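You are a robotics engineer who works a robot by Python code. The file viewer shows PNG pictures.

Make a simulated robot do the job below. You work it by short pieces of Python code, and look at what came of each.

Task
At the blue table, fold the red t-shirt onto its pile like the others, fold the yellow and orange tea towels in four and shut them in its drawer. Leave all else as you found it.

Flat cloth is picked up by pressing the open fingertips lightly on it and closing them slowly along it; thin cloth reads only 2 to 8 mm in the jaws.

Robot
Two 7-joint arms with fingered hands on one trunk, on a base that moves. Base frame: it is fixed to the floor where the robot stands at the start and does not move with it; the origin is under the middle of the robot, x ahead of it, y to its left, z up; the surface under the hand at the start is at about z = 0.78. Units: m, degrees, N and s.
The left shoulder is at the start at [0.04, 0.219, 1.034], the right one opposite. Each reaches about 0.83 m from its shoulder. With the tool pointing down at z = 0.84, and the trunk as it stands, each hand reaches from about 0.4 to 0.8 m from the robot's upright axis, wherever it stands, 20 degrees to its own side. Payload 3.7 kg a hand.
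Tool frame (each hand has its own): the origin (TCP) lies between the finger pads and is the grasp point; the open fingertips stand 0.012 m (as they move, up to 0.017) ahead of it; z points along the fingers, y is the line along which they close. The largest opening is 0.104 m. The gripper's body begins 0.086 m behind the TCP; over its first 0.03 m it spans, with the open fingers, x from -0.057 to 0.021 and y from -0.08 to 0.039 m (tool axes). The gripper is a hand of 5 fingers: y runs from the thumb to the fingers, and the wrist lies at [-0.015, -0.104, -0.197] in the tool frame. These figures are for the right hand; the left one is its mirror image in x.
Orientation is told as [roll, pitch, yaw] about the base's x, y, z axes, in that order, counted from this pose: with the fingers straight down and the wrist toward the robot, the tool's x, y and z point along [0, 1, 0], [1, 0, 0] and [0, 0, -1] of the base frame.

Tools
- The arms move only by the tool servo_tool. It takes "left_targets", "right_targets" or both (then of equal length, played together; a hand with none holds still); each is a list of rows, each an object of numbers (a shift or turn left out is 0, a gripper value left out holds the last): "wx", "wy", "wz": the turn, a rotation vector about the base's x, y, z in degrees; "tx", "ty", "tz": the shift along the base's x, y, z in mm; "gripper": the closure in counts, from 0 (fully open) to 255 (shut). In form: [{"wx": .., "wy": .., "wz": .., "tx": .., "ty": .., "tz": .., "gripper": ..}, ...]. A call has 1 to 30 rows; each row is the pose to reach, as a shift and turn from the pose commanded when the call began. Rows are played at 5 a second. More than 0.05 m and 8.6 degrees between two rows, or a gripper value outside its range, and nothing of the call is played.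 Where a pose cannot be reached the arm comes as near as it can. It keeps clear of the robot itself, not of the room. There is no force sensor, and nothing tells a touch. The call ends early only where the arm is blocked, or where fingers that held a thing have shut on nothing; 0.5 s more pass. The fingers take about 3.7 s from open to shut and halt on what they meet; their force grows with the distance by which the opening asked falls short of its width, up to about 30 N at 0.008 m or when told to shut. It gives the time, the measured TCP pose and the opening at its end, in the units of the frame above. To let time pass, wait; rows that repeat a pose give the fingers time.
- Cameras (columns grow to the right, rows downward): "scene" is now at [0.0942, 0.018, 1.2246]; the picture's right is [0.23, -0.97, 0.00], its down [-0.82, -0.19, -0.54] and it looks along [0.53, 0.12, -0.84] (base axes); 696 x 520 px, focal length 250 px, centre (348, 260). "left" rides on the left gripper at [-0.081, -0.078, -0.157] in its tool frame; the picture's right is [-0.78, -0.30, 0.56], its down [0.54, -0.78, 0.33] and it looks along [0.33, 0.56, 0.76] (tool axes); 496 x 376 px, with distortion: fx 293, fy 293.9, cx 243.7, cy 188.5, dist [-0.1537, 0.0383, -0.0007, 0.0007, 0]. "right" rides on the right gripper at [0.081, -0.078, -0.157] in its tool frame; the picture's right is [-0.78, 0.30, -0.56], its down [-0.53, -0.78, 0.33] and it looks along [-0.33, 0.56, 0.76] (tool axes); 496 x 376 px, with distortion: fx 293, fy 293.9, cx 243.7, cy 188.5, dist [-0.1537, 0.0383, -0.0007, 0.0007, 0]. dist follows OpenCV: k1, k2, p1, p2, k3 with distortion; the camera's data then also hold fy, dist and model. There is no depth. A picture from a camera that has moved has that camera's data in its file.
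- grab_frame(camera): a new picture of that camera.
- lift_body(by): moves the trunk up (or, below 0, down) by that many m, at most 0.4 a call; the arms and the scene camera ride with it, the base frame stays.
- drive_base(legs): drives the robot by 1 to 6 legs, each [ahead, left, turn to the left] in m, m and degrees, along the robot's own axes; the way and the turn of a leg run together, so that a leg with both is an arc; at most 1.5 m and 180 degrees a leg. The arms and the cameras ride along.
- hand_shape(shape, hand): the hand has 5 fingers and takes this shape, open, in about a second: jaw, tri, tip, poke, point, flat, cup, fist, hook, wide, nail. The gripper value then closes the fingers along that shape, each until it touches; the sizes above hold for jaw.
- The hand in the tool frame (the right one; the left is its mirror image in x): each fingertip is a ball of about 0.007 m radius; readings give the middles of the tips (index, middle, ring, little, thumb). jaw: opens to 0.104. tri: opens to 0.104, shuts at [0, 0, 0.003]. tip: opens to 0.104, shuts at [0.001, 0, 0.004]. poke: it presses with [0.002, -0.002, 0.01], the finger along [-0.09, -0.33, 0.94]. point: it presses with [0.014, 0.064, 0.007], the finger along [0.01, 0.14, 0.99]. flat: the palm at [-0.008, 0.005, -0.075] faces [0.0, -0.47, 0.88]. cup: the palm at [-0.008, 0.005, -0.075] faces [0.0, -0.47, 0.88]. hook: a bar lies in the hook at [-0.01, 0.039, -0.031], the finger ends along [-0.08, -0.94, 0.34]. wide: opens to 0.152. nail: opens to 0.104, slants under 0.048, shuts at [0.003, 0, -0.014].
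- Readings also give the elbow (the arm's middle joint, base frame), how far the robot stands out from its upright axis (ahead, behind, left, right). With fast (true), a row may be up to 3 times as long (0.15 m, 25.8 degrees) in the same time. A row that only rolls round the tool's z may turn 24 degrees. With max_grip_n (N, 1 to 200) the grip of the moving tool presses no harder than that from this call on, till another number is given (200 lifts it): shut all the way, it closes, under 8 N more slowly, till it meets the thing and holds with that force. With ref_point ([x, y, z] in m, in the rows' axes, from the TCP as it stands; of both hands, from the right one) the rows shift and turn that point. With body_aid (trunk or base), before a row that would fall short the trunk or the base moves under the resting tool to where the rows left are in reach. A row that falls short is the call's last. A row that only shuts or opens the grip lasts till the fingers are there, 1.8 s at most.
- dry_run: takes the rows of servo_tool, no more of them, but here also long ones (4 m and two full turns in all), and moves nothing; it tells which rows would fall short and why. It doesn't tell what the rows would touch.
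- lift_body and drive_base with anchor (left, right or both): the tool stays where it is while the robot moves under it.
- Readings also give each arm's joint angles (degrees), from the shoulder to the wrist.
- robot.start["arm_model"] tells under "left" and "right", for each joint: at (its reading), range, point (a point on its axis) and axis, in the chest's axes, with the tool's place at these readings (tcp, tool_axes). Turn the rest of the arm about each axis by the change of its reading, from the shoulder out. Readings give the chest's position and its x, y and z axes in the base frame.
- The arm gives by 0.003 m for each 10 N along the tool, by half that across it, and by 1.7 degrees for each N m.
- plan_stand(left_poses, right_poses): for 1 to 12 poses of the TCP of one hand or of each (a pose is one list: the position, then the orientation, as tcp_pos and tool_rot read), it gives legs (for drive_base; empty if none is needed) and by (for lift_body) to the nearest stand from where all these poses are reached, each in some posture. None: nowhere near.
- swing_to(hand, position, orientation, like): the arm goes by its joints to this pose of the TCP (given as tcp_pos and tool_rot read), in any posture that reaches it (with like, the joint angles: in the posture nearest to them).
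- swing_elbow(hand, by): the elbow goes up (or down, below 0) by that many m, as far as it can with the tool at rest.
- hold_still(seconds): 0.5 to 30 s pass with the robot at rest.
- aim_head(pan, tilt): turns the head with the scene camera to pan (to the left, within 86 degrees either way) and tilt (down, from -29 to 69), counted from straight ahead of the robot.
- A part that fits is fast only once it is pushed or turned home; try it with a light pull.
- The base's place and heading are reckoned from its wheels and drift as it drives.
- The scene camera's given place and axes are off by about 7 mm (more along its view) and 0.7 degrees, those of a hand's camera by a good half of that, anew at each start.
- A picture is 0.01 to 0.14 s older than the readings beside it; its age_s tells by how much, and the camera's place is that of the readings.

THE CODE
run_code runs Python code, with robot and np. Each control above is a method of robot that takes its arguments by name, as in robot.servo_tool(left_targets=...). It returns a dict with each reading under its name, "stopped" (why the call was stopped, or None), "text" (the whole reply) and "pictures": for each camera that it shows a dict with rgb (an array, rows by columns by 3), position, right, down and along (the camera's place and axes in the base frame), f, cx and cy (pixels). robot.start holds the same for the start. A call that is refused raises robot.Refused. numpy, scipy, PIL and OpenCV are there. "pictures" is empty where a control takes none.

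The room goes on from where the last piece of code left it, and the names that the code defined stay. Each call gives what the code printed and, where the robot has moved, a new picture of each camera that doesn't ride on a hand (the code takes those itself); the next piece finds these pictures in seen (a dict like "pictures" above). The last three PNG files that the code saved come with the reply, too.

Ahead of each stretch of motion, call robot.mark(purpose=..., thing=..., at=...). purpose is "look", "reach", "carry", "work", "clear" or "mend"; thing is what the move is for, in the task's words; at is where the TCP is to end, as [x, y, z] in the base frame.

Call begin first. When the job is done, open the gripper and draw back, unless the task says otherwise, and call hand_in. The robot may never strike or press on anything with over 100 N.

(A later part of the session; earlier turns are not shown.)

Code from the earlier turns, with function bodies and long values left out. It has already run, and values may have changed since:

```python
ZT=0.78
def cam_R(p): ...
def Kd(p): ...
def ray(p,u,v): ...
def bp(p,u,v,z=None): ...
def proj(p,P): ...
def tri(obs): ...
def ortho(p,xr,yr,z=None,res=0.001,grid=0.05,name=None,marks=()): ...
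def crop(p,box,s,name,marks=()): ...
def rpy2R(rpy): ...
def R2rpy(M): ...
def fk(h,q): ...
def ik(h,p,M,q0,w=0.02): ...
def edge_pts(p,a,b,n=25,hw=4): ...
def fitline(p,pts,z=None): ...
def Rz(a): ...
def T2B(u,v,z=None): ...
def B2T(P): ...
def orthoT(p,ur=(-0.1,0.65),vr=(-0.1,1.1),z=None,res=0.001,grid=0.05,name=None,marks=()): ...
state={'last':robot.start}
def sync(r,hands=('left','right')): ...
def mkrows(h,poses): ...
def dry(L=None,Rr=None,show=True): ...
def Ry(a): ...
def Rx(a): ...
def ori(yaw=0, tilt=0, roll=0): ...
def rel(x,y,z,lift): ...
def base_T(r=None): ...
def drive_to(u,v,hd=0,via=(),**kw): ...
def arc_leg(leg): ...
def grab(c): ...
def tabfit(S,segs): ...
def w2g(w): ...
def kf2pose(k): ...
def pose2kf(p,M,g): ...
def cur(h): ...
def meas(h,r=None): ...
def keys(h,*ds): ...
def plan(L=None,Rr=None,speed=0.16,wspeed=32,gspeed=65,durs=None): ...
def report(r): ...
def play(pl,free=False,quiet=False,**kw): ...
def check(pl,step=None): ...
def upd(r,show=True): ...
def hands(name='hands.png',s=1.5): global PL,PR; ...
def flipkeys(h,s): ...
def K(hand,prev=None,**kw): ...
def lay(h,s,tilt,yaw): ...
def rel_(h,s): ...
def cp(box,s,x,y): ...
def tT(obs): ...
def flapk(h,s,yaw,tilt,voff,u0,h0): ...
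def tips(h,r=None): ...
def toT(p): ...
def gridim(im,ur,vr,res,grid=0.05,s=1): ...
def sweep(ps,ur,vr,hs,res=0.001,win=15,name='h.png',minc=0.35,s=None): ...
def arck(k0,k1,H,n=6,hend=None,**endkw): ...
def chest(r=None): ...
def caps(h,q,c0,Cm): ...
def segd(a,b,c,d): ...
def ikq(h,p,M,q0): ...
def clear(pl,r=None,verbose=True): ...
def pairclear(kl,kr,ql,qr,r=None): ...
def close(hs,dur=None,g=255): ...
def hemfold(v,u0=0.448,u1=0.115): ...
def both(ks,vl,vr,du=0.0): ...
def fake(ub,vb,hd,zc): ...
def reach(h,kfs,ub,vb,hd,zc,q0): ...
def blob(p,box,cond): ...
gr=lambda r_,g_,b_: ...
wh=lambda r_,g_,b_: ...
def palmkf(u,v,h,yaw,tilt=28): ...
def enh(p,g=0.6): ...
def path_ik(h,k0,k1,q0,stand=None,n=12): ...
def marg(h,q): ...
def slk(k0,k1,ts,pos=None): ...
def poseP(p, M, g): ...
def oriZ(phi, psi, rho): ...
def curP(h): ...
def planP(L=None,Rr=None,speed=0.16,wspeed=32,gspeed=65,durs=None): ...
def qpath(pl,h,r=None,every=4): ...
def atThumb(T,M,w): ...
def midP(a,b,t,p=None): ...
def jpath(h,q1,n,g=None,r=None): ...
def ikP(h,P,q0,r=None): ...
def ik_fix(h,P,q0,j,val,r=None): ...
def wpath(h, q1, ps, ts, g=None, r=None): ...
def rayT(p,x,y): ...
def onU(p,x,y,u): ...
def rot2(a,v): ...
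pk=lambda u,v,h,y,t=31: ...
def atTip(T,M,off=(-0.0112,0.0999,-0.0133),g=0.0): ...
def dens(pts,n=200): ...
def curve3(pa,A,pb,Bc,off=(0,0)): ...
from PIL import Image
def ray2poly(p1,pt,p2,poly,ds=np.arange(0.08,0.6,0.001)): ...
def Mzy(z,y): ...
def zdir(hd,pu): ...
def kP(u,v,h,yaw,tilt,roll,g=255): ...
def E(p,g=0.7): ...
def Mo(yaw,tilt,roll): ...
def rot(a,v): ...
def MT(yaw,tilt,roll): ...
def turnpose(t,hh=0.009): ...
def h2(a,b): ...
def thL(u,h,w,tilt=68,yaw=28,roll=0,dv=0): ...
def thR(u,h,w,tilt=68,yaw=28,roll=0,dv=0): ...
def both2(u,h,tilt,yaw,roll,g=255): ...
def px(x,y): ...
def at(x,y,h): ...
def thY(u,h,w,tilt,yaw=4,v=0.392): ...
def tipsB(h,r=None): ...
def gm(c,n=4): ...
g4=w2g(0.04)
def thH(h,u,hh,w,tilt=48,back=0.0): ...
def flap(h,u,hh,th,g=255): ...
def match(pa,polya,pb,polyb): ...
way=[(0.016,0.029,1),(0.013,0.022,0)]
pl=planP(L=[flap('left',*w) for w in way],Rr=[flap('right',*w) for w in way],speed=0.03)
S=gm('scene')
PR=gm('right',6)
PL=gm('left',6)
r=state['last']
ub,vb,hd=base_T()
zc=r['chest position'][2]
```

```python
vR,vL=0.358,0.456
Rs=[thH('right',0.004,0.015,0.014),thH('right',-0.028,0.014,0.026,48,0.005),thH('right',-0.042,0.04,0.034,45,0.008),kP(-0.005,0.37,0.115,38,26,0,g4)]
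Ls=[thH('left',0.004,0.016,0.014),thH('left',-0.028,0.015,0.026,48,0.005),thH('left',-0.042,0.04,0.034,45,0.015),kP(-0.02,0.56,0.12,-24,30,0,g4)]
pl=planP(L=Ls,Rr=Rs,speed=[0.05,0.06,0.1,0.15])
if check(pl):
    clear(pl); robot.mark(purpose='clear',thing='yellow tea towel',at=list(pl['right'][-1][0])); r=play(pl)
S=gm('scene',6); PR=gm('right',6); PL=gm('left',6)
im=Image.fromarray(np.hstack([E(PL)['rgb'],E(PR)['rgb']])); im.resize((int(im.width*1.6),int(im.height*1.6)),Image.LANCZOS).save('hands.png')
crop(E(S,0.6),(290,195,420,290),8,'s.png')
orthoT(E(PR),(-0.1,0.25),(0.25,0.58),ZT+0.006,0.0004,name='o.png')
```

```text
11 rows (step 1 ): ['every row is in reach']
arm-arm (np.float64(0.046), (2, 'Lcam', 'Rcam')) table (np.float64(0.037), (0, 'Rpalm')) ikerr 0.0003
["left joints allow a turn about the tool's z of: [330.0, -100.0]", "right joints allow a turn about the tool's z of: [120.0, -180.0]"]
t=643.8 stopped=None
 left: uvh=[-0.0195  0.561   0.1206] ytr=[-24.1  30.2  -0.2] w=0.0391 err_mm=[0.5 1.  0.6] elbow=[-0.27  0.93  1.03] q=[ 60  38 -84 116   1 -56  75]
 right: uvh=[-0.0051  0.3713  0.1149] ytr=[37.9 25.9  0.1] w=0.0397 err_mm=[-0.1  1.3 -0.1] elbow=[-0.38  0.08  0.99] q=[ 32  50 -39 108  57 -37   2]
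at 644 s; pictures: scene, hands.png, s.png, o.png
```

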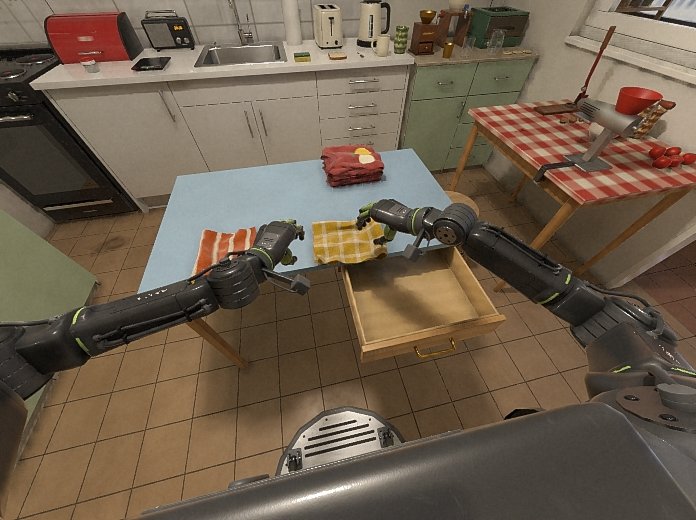

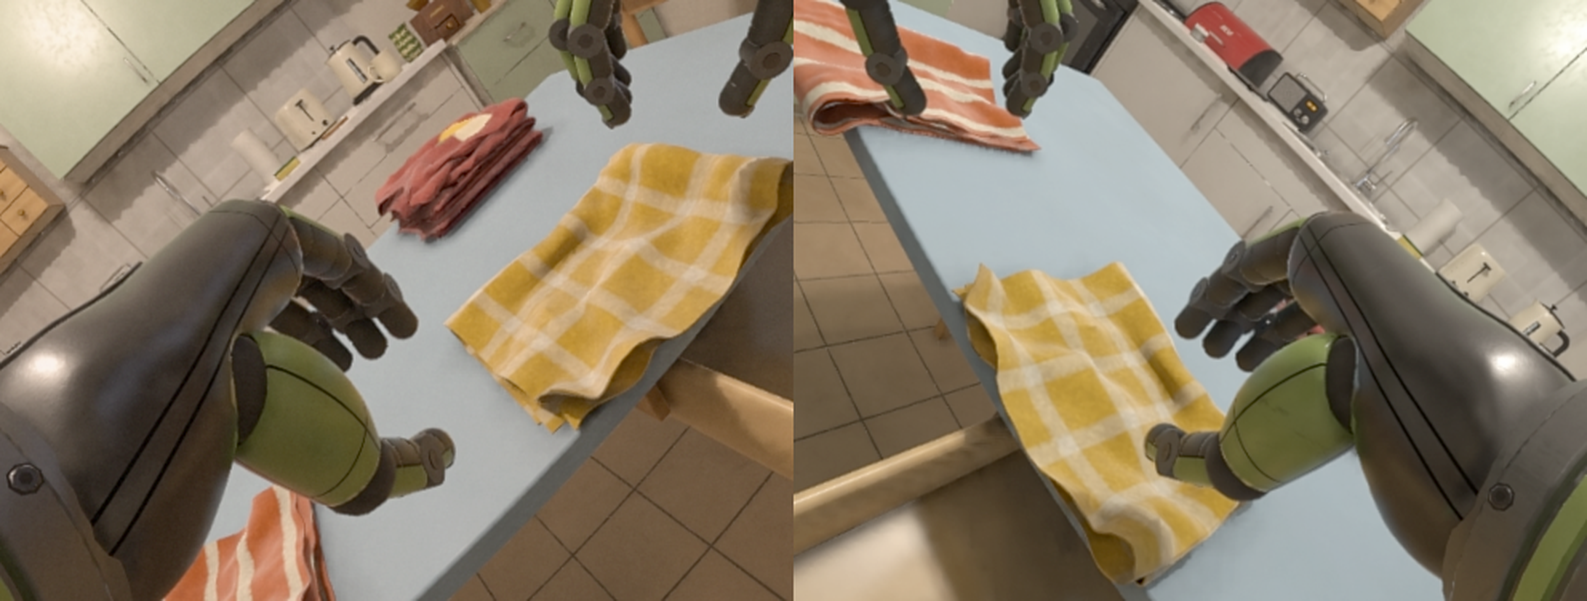

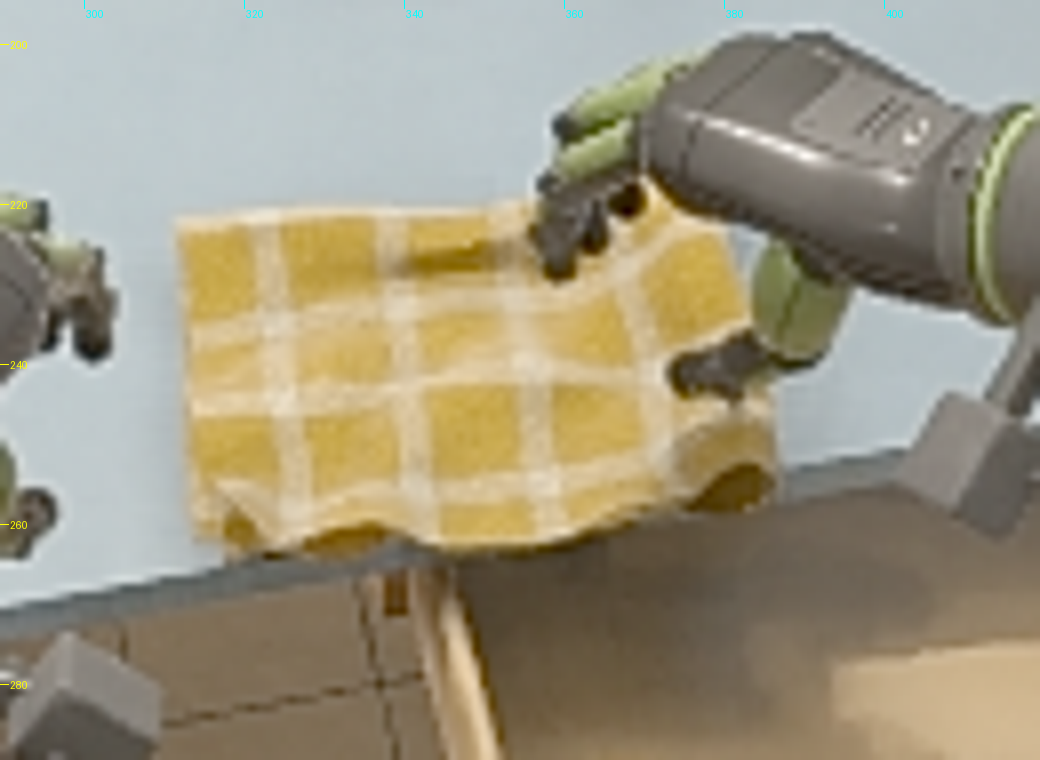

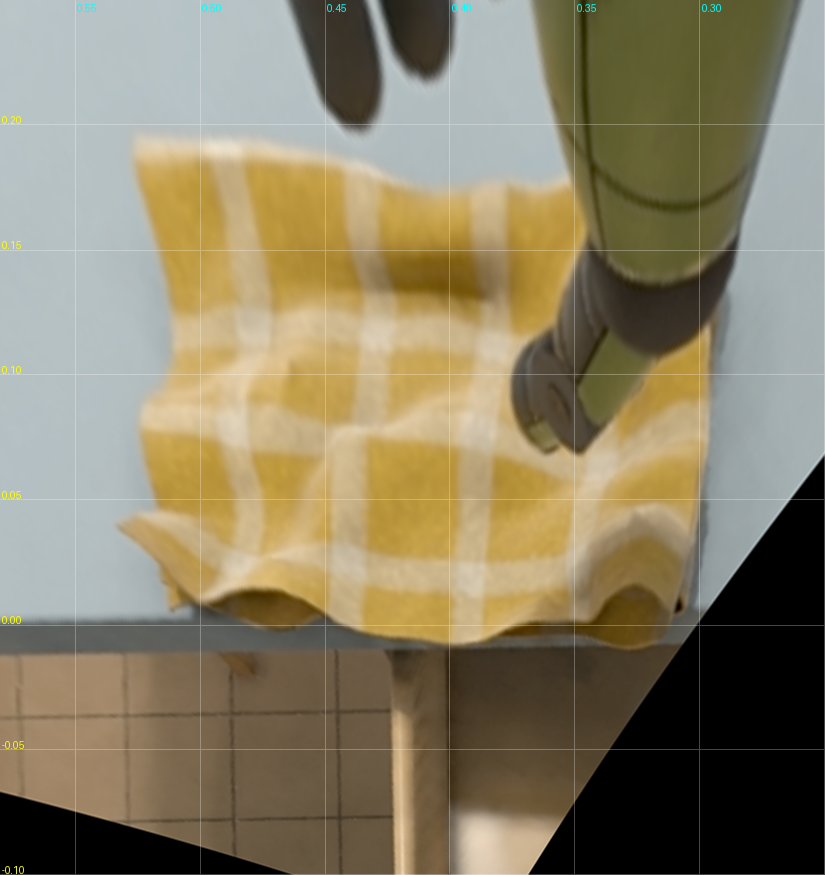

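```python
crop(E(S,0.7),(330,235,520,375),7,'s.png')
orthoT(E(S),(-0.35,0.1),(0.0,0.52),ZT-0.033,0.0005,name='o.png')
crop(E(PR,0.6),(80,140,330,376),4,'r.png')
```

```text
at 644 s; pictures: s.png, o.png, r.png
```

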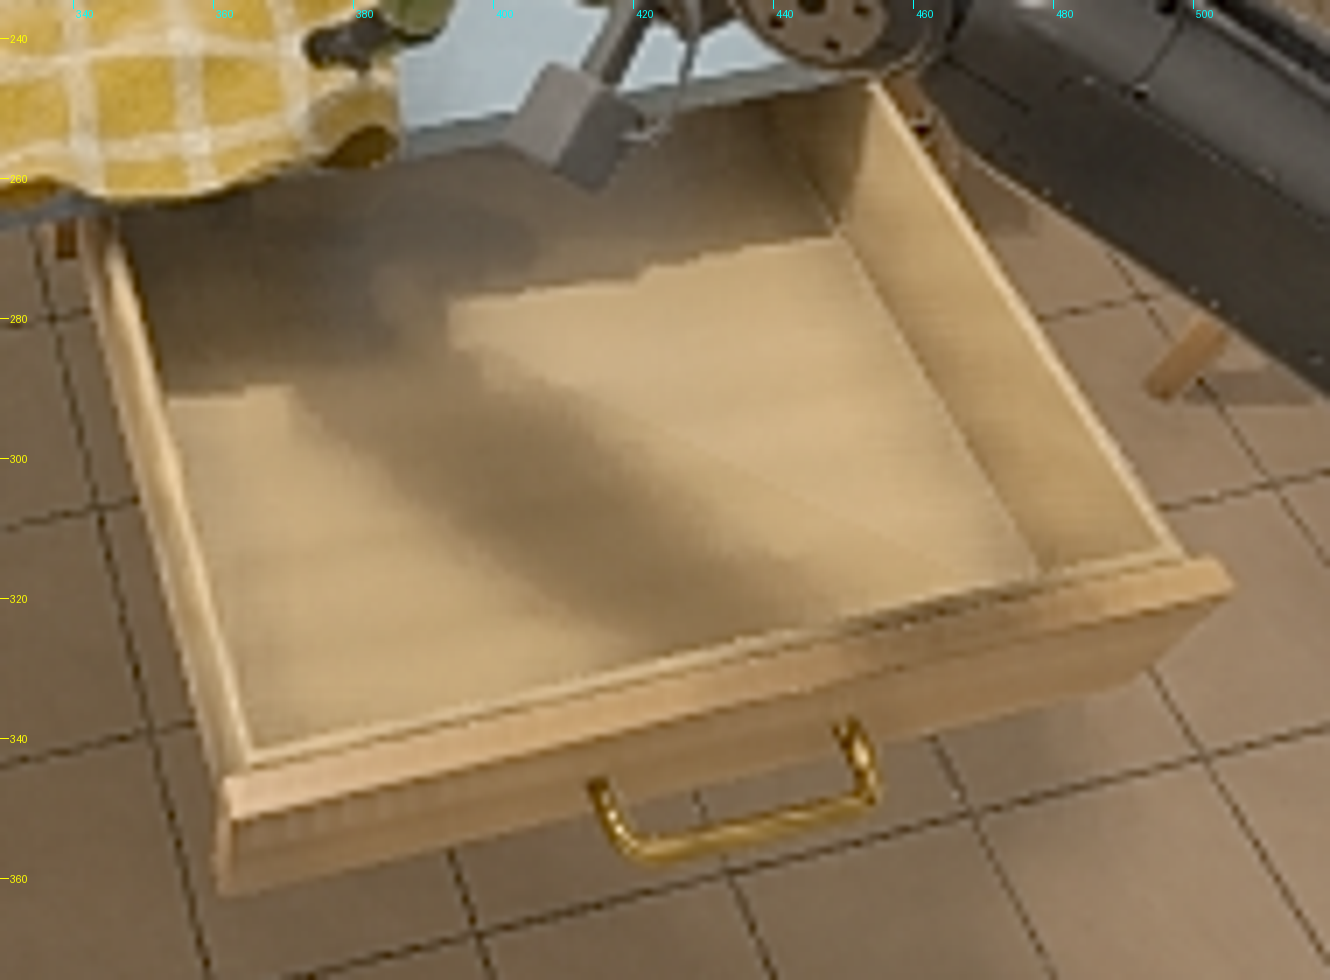

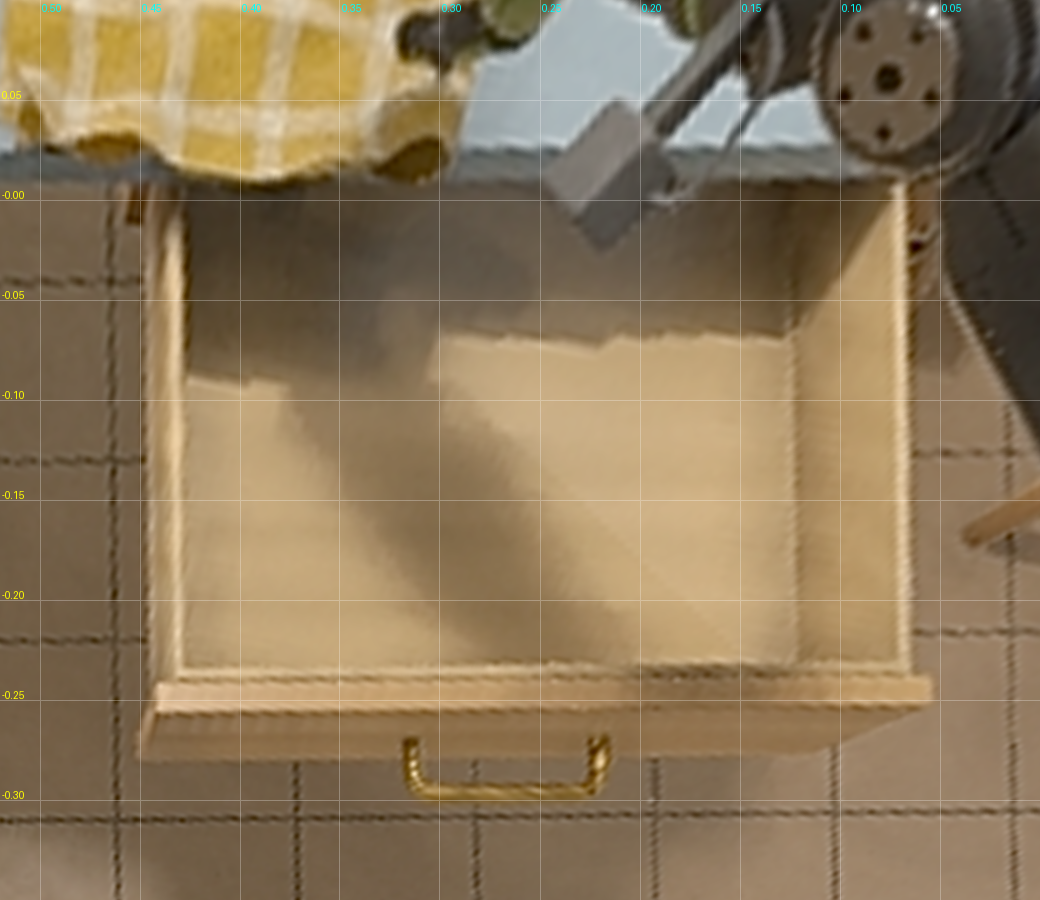

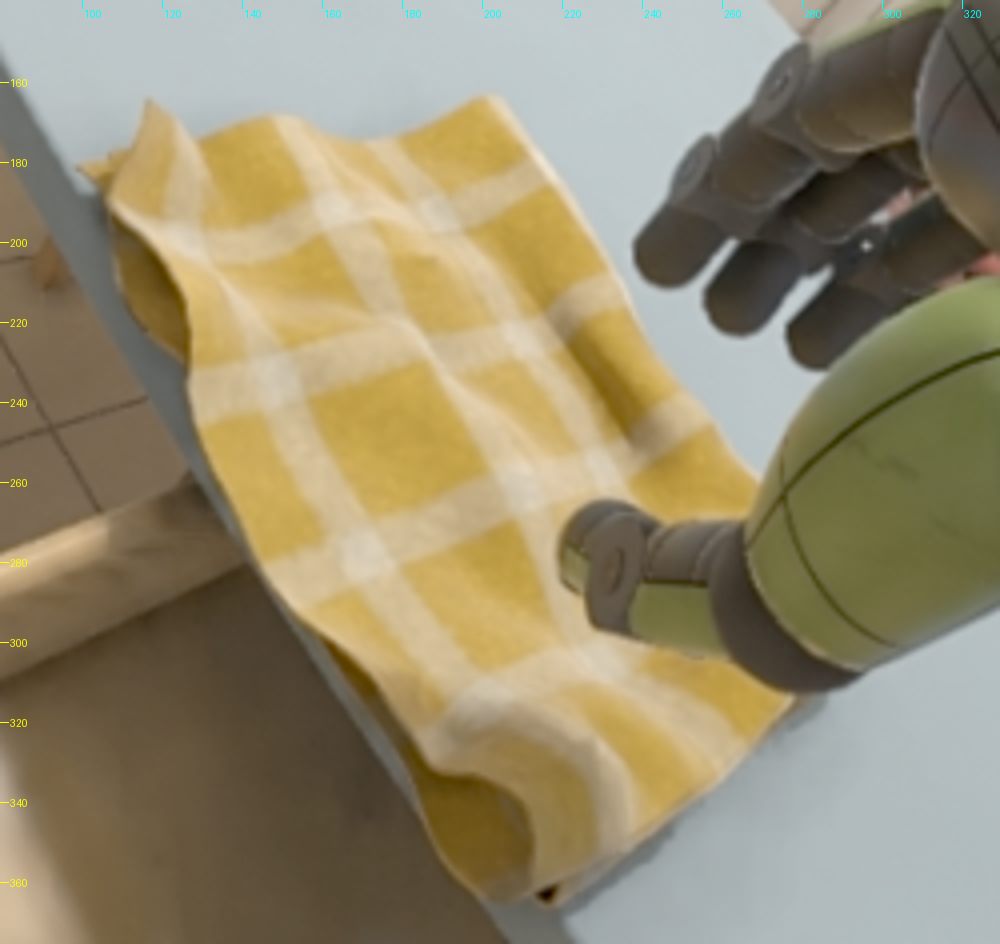

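```python
for (uu,yw,vv) in [(0.06,-15,0.37),(0.06,-30,0.37),(0.06,0,0.37),(0.06,-15,0.40),(0.06,-15,0.42)]:
    ps=[kP(uu,0.79,0.07,yw,5,0,g4)]+[kP(uu,v,0.0145,yw,1.5,0,g4) for v in np.linspace(0.79,vv,12)]
    r_=dry(ps,None,show=False); print(uu,yw,vv,[l for l in r_['text'].split('\n') if 'fingertips at' not in l])
S=gm('scene',4)
print('orange far pts',[B2T(bp(PR,x,y,ZT+0.003)).round(3) for x,y in [(153,95)]])
```

```text
0.06 -15 0.37 ['left hand would fall short: row 13 (row 13: the arm would meet the other arm; short by 0.024 m and 0.0 degrees; the last pose is in reach with the trunk moved by -0.1 m; with body_aid the robot looks for a place from which the rows are in reach)']
0.06 -30 0.37 ['left hand would fall short: row 13 (row 13: the arm would meet the other arm; short by 0.008 m and 0.0 degrees; the last pose is in reach with the trunk moved by -0.05 m; with body_aid the robot looks for a place from which the rows are in reach)']
0.06 0 0.37 ['left hand would fall short: row 12, 13 (row 12: the arm would meet the other arm; short by 0.005 m and 0.0 degrees; the last pose is in reach with the trunk moved by -0.1 m; with body_aid the robot looks for a place from which the rows are in reach)']
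0.06 -15 0.4 ['every row is in reach']
0.06 -15 0.42 ['every row is in reach']
orange far pts [array([0.201, 0.691, 0.783])]
at 644 s; pictures: scene
```

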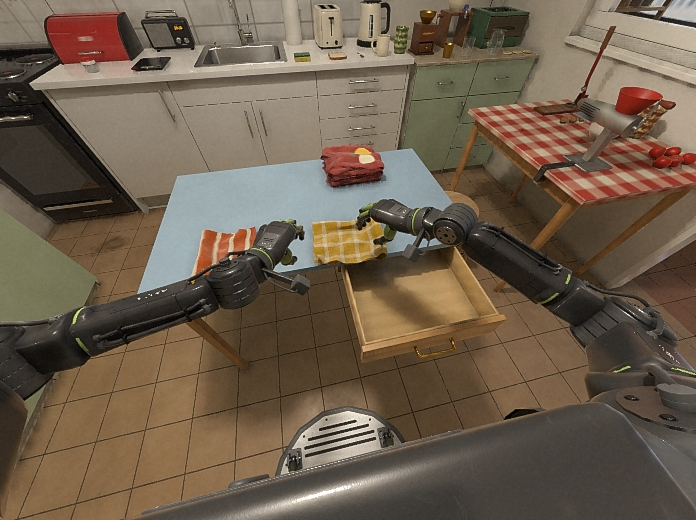

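```python
C0=np.array([0.082,0.407]); C1=np.array([0.068,0.173]); y0=56; ROT=-86
Rk=keys('right',dict(u=C0[0]-0.004,v=C0[1]-0.002,h=0.065,yaw=y0,tilt=5,roll=0,g=g4),dict(u=C0[0],v=C0[1],h=0.0117,tilt=1.5))
Lk=keys('left',dict(u=0.04,v=0.745,h=0.115,yaw=-20,tilt=10,roll=0,g=g4),dict(u=0.062,v=0.80,h=0.085,tilt=4))
pl=plan(L=Lk,Rr=Rk,speed=[0.16,0.08]); ok=check(pl); clear(pl)
Rk2=[np.array([C0[0]+(C1[0]-C0[0])*t+0.008*np.sin(np.pi*t),C0[1]+(C1[1]-C0[1])*t,0.0117,y0+ROT*t,1.5,0,g4]) for t in (0.25,0.5,0.75,1)]
ok2=check({'right':pl['right'][-1:]+[kf2pose(k) for k in Rk2]})
if ok and ok2:
    robot.mark(purpose='reach',thing='yellow tea towel',at=list(pl['right'][-1][0])); r=play(pl)
    print(tips('right').round(4))
S=gm('scene',4); PR=gm('right',4); PL=gm('left',4)
im=Image.fromarray(np.hstack([E(PL)['rgb'],E(PR)['rgb']])); im.resize((int(im.width*1.6),int(im.height*1.6)),Image.LANCZOS).save('hands.png')
```

```text
11 rows (step 1 ): ['every row is in reach']
arm-arm (np.float64(0.152), (0, 'Lcam', 'Rcam')) table (np.float64(0.051), (10, 'Rpalm')) ikerr 0.0003
5 rows (step 1 ): ['every row is in reach']
["left joints allow a turn about the tool's z of: [80.0, -150.0]", "right joints allow a turn about the tool's z of: [140.0, -30.0]"]
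t=647.3 stopped=None
 left: uvh=[0.0618 0.8001 0.0851] ytr=[-20.1   4.2   0.1] w=0.0391 err_mm=[-0.2  0.1  0.1] elbow=[-0.3   0.99  1.12] q=[ 80  53 -94  85  70 -38  21]
 right: uvh=[0.0822 0.41   0.0158] ytr=[56.2  1.4 -0.3] w=0.0389 err_mm=[0.2 3.  4.1] elbow=[-0.24  0.21  1.01] q=[ 57  23 -54  56  76 -58 -40]
[[0.093  0.4356 0.0121]
 [0.1061 0.4261 0.0125]
 [0.1207 0.4173 0.0169]
 [0.1321 0.4119 0.0285]
 [0.0663 0.387  0.0119]]
at 647 s; pictures: scene, hands.png
```

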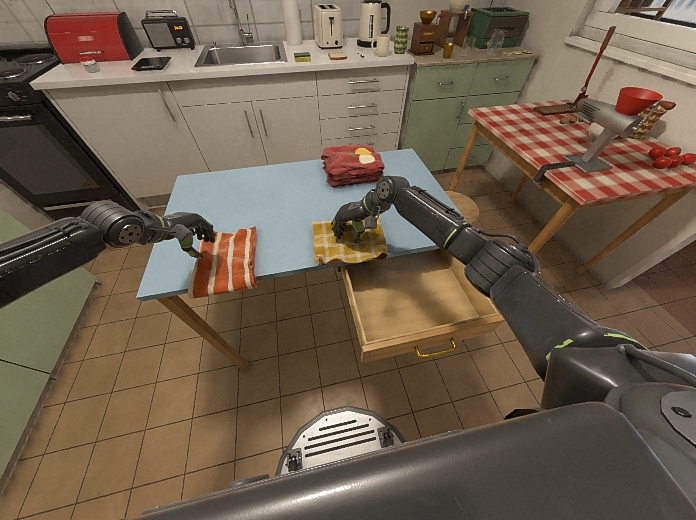

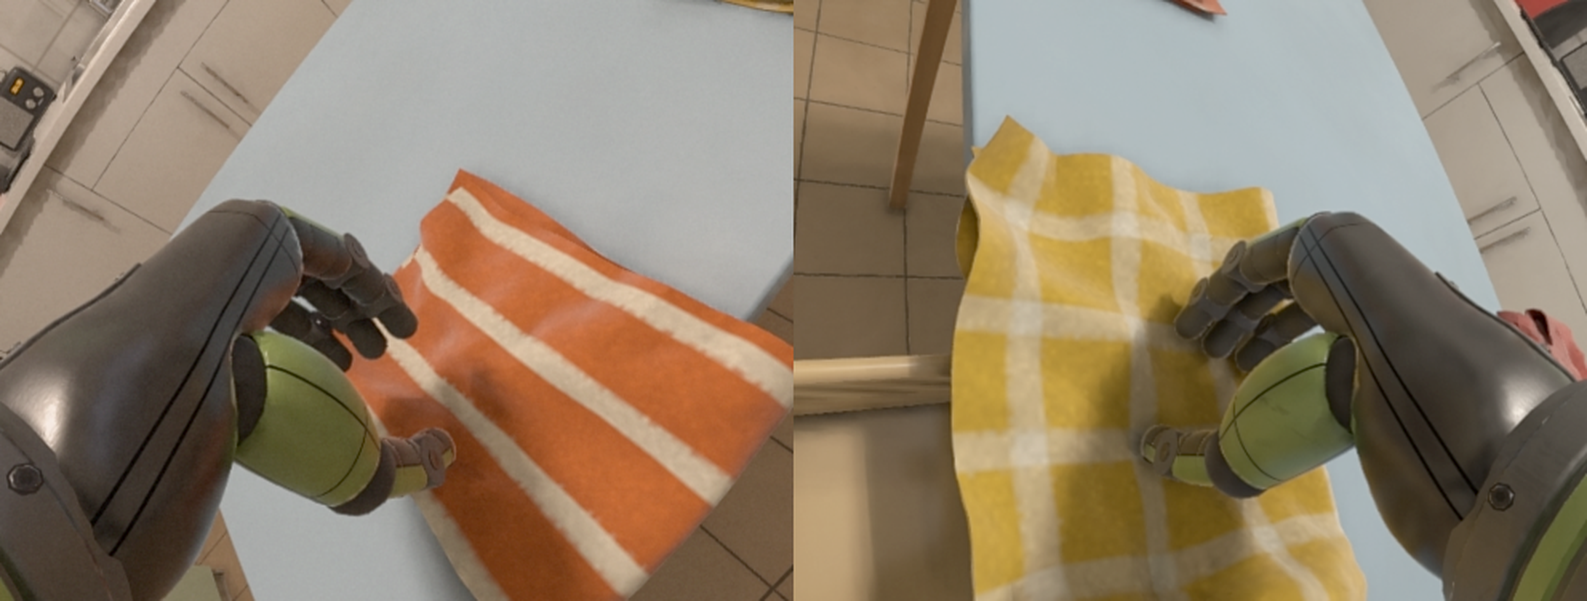

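```python
pl=plan(Rr=Rk2,speed=0.07,wspeed=22)
if check(pl):
    robot.mark(purpose='carry',thing='yellow tea towel',at=list(pl['right'][-1][0])); r=play(pl)
print(tips('right').round(4))
S=gm('scene',6); PR=gm('right',4)
crop(E(S,0.6),(360,170,500,290),7,'s.png'); crop(E(PR),(0,0,496,376),2,'r.png')
orthoT(E(PR),(-0.1,0.25),(0.02,0.35),ZT+0.006,0.0004,name='o.png')
```

```text
20 rows (step 1 ): ['every row is in reach']
["right joints allow a turn about the tool's z of: [80.0, -90.0]"]
t=651.9 stopped=None
 left: uvh=[0.0619 0.8001 0.0851] ytr=[-20.1   4.2   0.1] w=0.0391 err_mm=[-0.1  0.1  0.1] elbow=[-0.3   0.99  1.12] q=[ 80  53 -94  85  70 -38  21]
 right: uvh=[0.0689 0.1775 0.0156] ytr=[-29.9   1.3   0.3] w=0.0412 err_mm=[0.9 4.5 3.9] elbow=[-0.31  0.12  0.99] q=[ 46  41 -46  76  25 -69  58]
[[0.0952 0.1685 0.0119]
 [0.0866 0.1548 0.0121]
 [0.0788 0.1396 0.0164]
 [0.0742 0.1277 0.0279]
 [0.0436 0.1918 0.0114]]
at 652 s; pictures: scene, s.png, r.png, o.png
```

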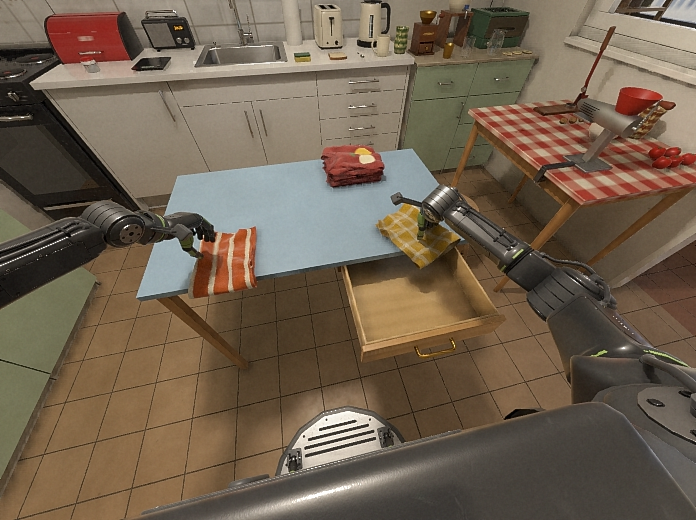

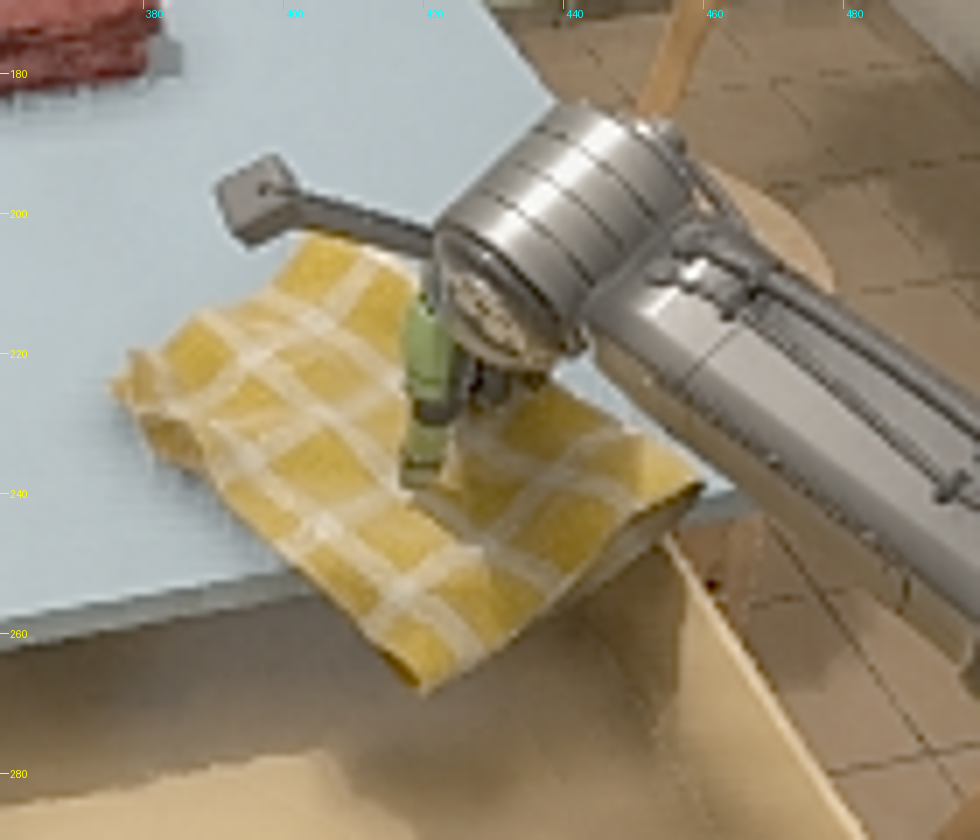

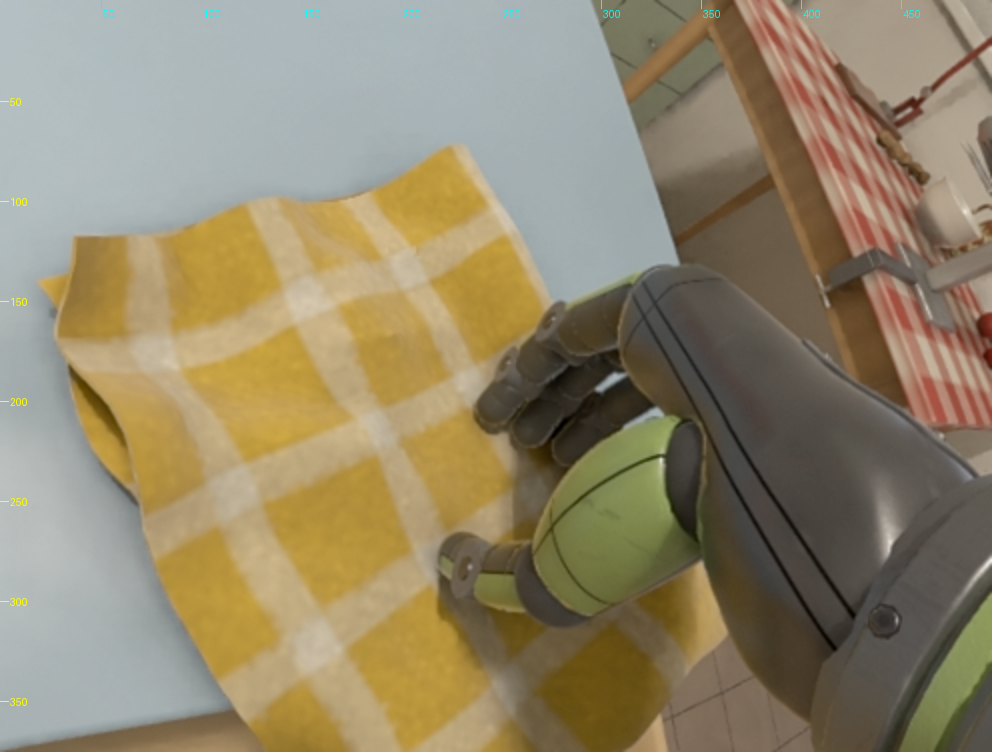

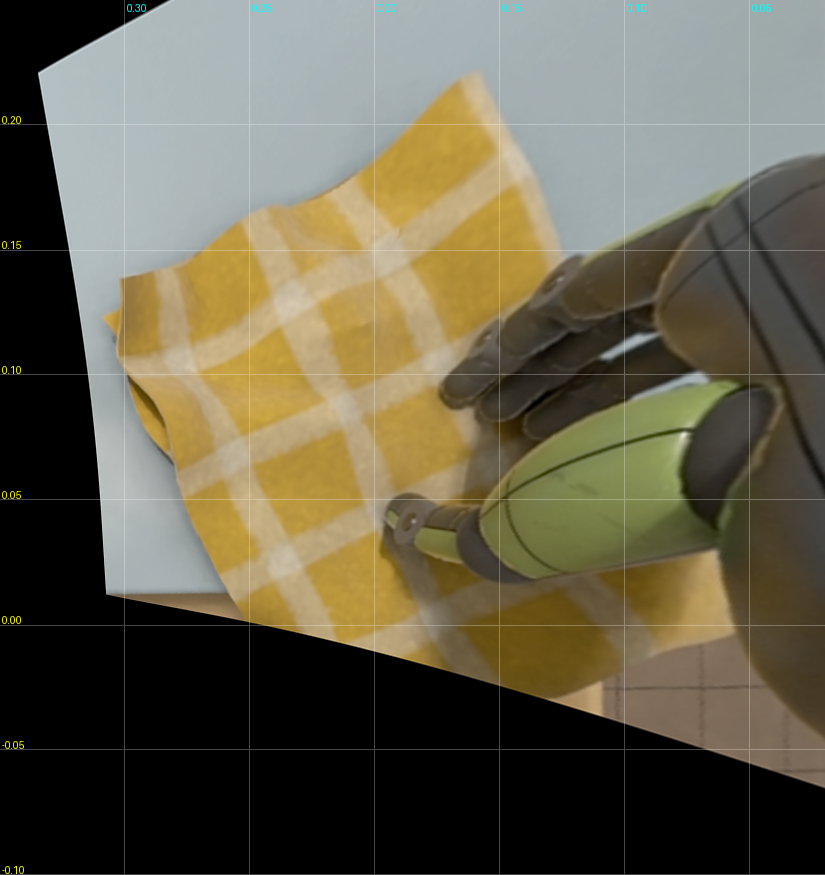

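```python
c=cur('right'); Tt=np.array([c[0],c[1]])-0.028*np.array([np.cos(np.radians(c[3])),np.sin(np.radians(c[3]))])
def aboutT(dy,sh,tilt,h):
    y=c[3]+dy; p=Tt+np.array(sh)+0.028*np.array([np.cos(np.radians(y)),np.sin(np.radians(y))]); return np.array([p[0],p[1],h,y,tilt,0,g4])
ks=[aboutT(-2,(0,0),0.2,0.0112),aboutT(-14,(0.002,0),0.2,0.0112),aboutT(-26,(0.004,0.0),0.2,0.0112)]
pl=plan(Rr=ks,durs=[0.4,0.6,0.6])
if check(pl): r=play(pl)
print(tips('right').round(4))
S=gm('scene',6); PR=gm('right',4)
crop(E(S,0.6),(360,170,500,290),7,'s.png')
orthoT(E(PR),(-0.1,0.25),(0.02,0.35),ZT+0.006,0.0004,name='o.png')
```

```text
8 rows (step 1 ): ['every row is in reach']
["right joints allow a turn about the tool's z of: [50.0, -120.0]"]
t=654.0 stopped=None
 left: uvh=[0.0619 0.8001 0.0852] ytr=[-20.1   4.2   0.1] w=0.0391 err_mm=[-0.1  0.1  0.2] elbow=[-0.3   0.99  1.12] q=[ 80  53 -94  85  70 -38  21]
 right: uvh=[0.0637 0.1665 0.0154] ytr=[-55.8   0.4   0.2] w=0.0391 err_mm=[0.3 2.7 4.2] elbow=[-0.29  0.15  0.99] q=[ 48  34 -46  70  16 -85  78]
[[0.0834 0.1469 0.0113]
 [0.0697 0.1383 0.0115]
 [0.056  0.128  0.0158]
 [0.0469 0.1192 0.0273]
 [0.0481 0.1887 0.0128]]
at 654 s; pictures: scene, s.png, o.png
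```

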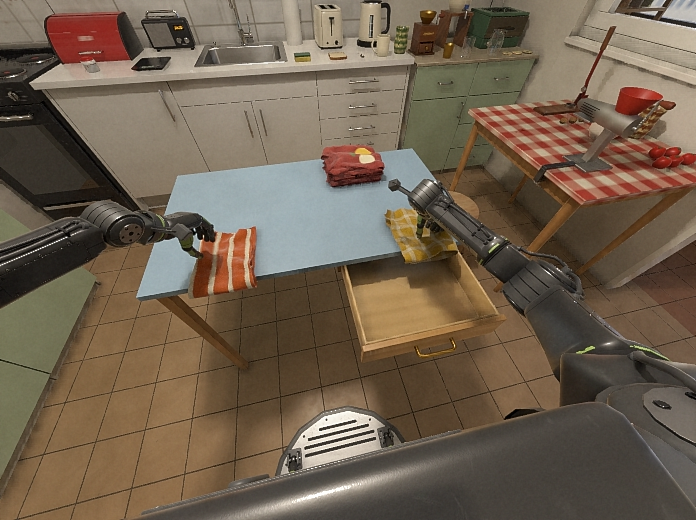

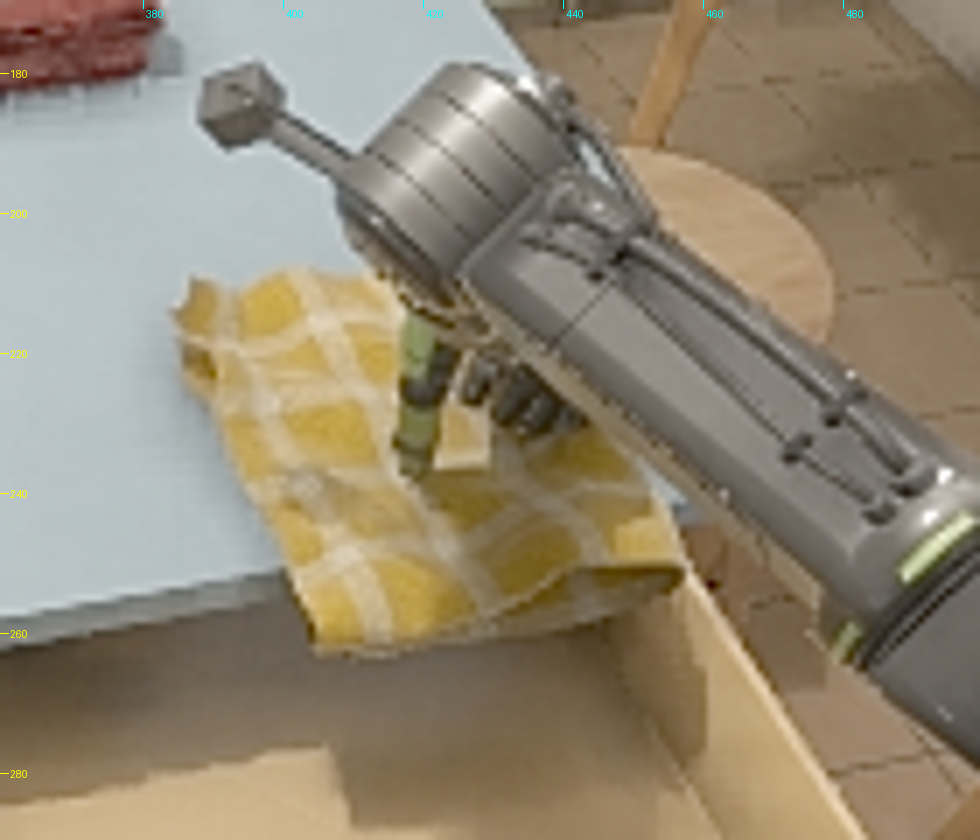

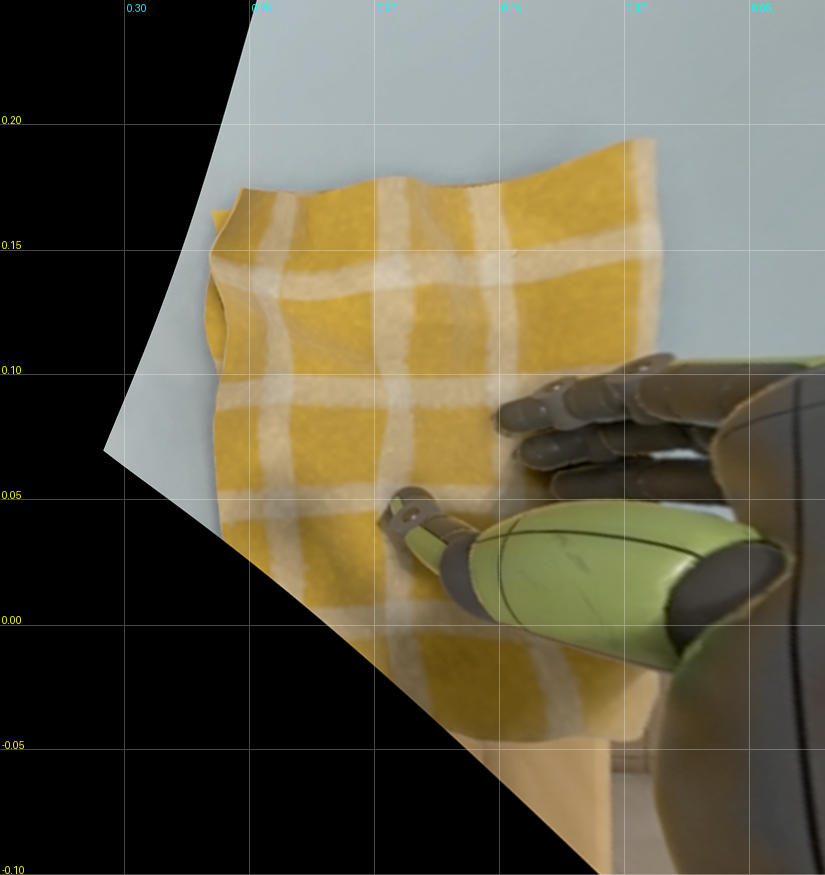

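```python
eY=0.012; vY=0.178
def thQ(u,hh,w,tilt,v=None,yaw=0,e=None): return atThumb([(eY if e is None else e)+u,vY if v is None else v,hh],MT(yaw,tilt,0),w)
def fiQ(u,hh,w,tilt,v=None,yaw=0,e=None):
    M=MT(yaw,tilt,0); return poseP(np.array([(eY if e is None else e)+u,vY if v is None else v,hh])-(w/2+0.007)*M[:,1]-0.004*M[:,2],M,w2g(w))
BND=[(-0.015,0.003),(-0.03,-0.015),(-0.05,-0.04),(-0.06,-0.065),(-0.062,-0.086),(-0.08,-0.116),(-0.135,-0.17),(-0.15,-0.2)]
def frontclear(ps,uf=-0.226,ht=-0.026):
    out=[]
    for p,M,g in ps:
        w=0.104*(1-g/255); B=np.array(BND); B[:4,0]-=w/2*np.array([1,0.85,0.55,0.3])
        t=np.linspace(0,len(B)-1,60); y=np.interp(t,range(len(B)),B[:,0]); z=np.interp(t,range(len(B)),B[:,1]); d=9
        for x in (-0.03,0,0.015):
            P=np.array([B2T(p+M@np.array([x,a,b])) for a,b in zip(y,z)]); P[:,2]-=ZT
            du=np.maximum(P[:,0]-uf,(uf-0.027)-P[:,0]); dh=P[:,2]-ht
            dd=np.where((du<0)&(dh<0),np.maximum(du,dh),np.hypot(np.maximum(du,0),np.maximum(dh,0))); d=min(d,dd.min())
        out.append(round(float(d),3))
    return out
appr=[kP(0.055,0.17,0.068,-48,4,0,g4),kP(-0.025,0.176,0.078,-20,24,0,w2g(0.052)),thQ(-0.088,0.012,0.06,44,yaw=-3),thQ(-0.078,-0.02,0.062,48)]
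plA=planP(Rr=appr,speed=[0.12,0.16,0.12,0.08])
grip=[fiQ(-0.002,0.03,0.062,50),fiQ(0.002,0.018,0.05,50),fiQ(0.002,0.017,0.02,50),fiQ(0.002,0.017,0.0,50)]
pull=[kP(eY+u,0.178+dv,hh,0,tl,0) for u,hh,tl,dv in [(-0.04,0.008,50,-0.002),(-0.075,-0.012,44,-0.004),(-0.105,-0.045,33,-0.006),(-0.125,-0.072,24,-0.007),(-0.135,-0.087,19,-0.008)]]
pl={'right':plA['right']+grip+pull}
check(pl); print(frontclear(plA['right'][-4:]),frontclear(grip),frontclear(pull)); qpath(pl,'right',every=2)
```

```text
23 rows (step 1 ): ['every row is in reach']
[0.116, 0.094, 0.068, 0.049] [0.036, 0.028, 0.039, 0.048] [0.04, 0.042, 0.032, 0.018, 0.011]
right 1 [ 49.  38. -46.  80.  18. -88.  74.] 0.0 [-0.3   0.13  1.  ]
right 3 [ 45.  45. -46.  92.  17. -84.  73.] 0.0 [-0.33  0.1   1.  ]
right 5 [ 36.  56. -47. 107.  12. -75.  75.] 0.0 [-0.38  0.06  1.01]
right 7 [ 26.  65. -47. 116.   1. -63.  81.] 0.0 [-0.42  0.04  1.03]
right 9 [ 14.  70. -47. 117. -23. -50.  97.] 0.0001 [-0.46  0.02  1.04]
right 11 [  4.  68. -44. 109. -53. -42. 119.] 0.0001 [-0.48  0.03  1.03]
right 13 [  3.  62. -44. 100. -72. -39. 132.] 0.0 [-0.48  0.04  1.  ]
right 15 [  8.  56. -45.  90. -79. -36. 137.] 0.0 [-0.46  0.06  0.97]
right 17 [ 10.  56. -44.  91. -75. -34. 133.] 0.0002 [-0.45  0.06  0.98]
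right 19 [  0.  63. -44. 100. -70. -38. 131.] 0.0 [-0.49  0.04  1.  ]
right 21 [  2.  68. -50. 103. -41. -32. 111.] 0.0001 [-0.48  0.03  1.03]
right 22 [  5.  68. -53. 103. -32. -31. 105.] 0.0 [-0.48  0.03  1.03]
at 654 s; pictures: scene
```

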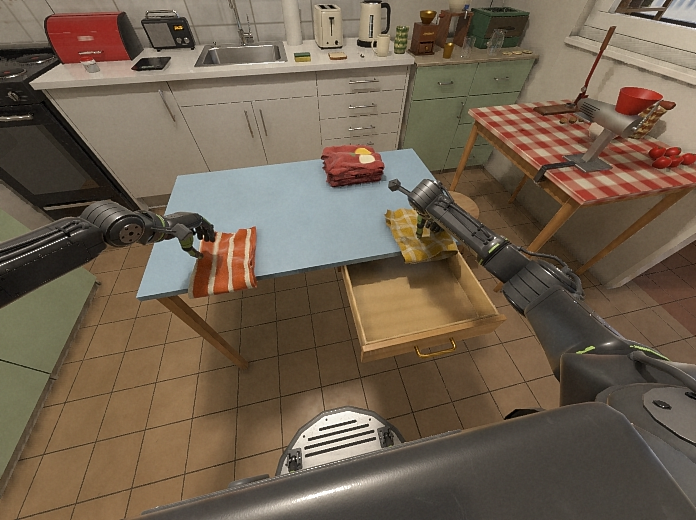

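```python
robot.mark(purpose='reach',thing='yellow tea towel',at=list(grip[-1][0]))
r=play(plA); print(tips('right').round(3))
S=gm('scene',6); PR=gm('right',6)
crop(E(S,0.6),(360,180,520,330),6,'s.png'); crop(E(PR,0.6),(0,0,496,376),2,'r.png')
```

```text
["right joints allow a turn about the tool's z of: [310.0, -70.0]"]
t=657.9 stopped=None
 left: uvh=[0.0624 0.799  0.0851] ytr=[-20.1   4.2   0.1] w=0.0391 err_mm=[ 0.4 -1.   0.1] elbow=[-0.3   0.99  1.12] q=[ 80  52 -94  85  71 -38  21]
 right: uvh=[-0.0427  0.1785  0.0095] ytr=[-0.2 48.   0.2] w=0.0612 err_mm=[-0.7  0.5 -0.1] elbow=[-0.48  0.04  1.  ] q=[  4  62 -46 100 -71 -40 132]
[[-0.015  0.184  0.035]
 [-0.014  0.167  0.035]
 [-0.018  0.152  0.037]
 [-0.024  0.137  0.048]
 [-0.066  0.179 -0.023]]
at 658 s; pictures: scene, s.png, r.png
```

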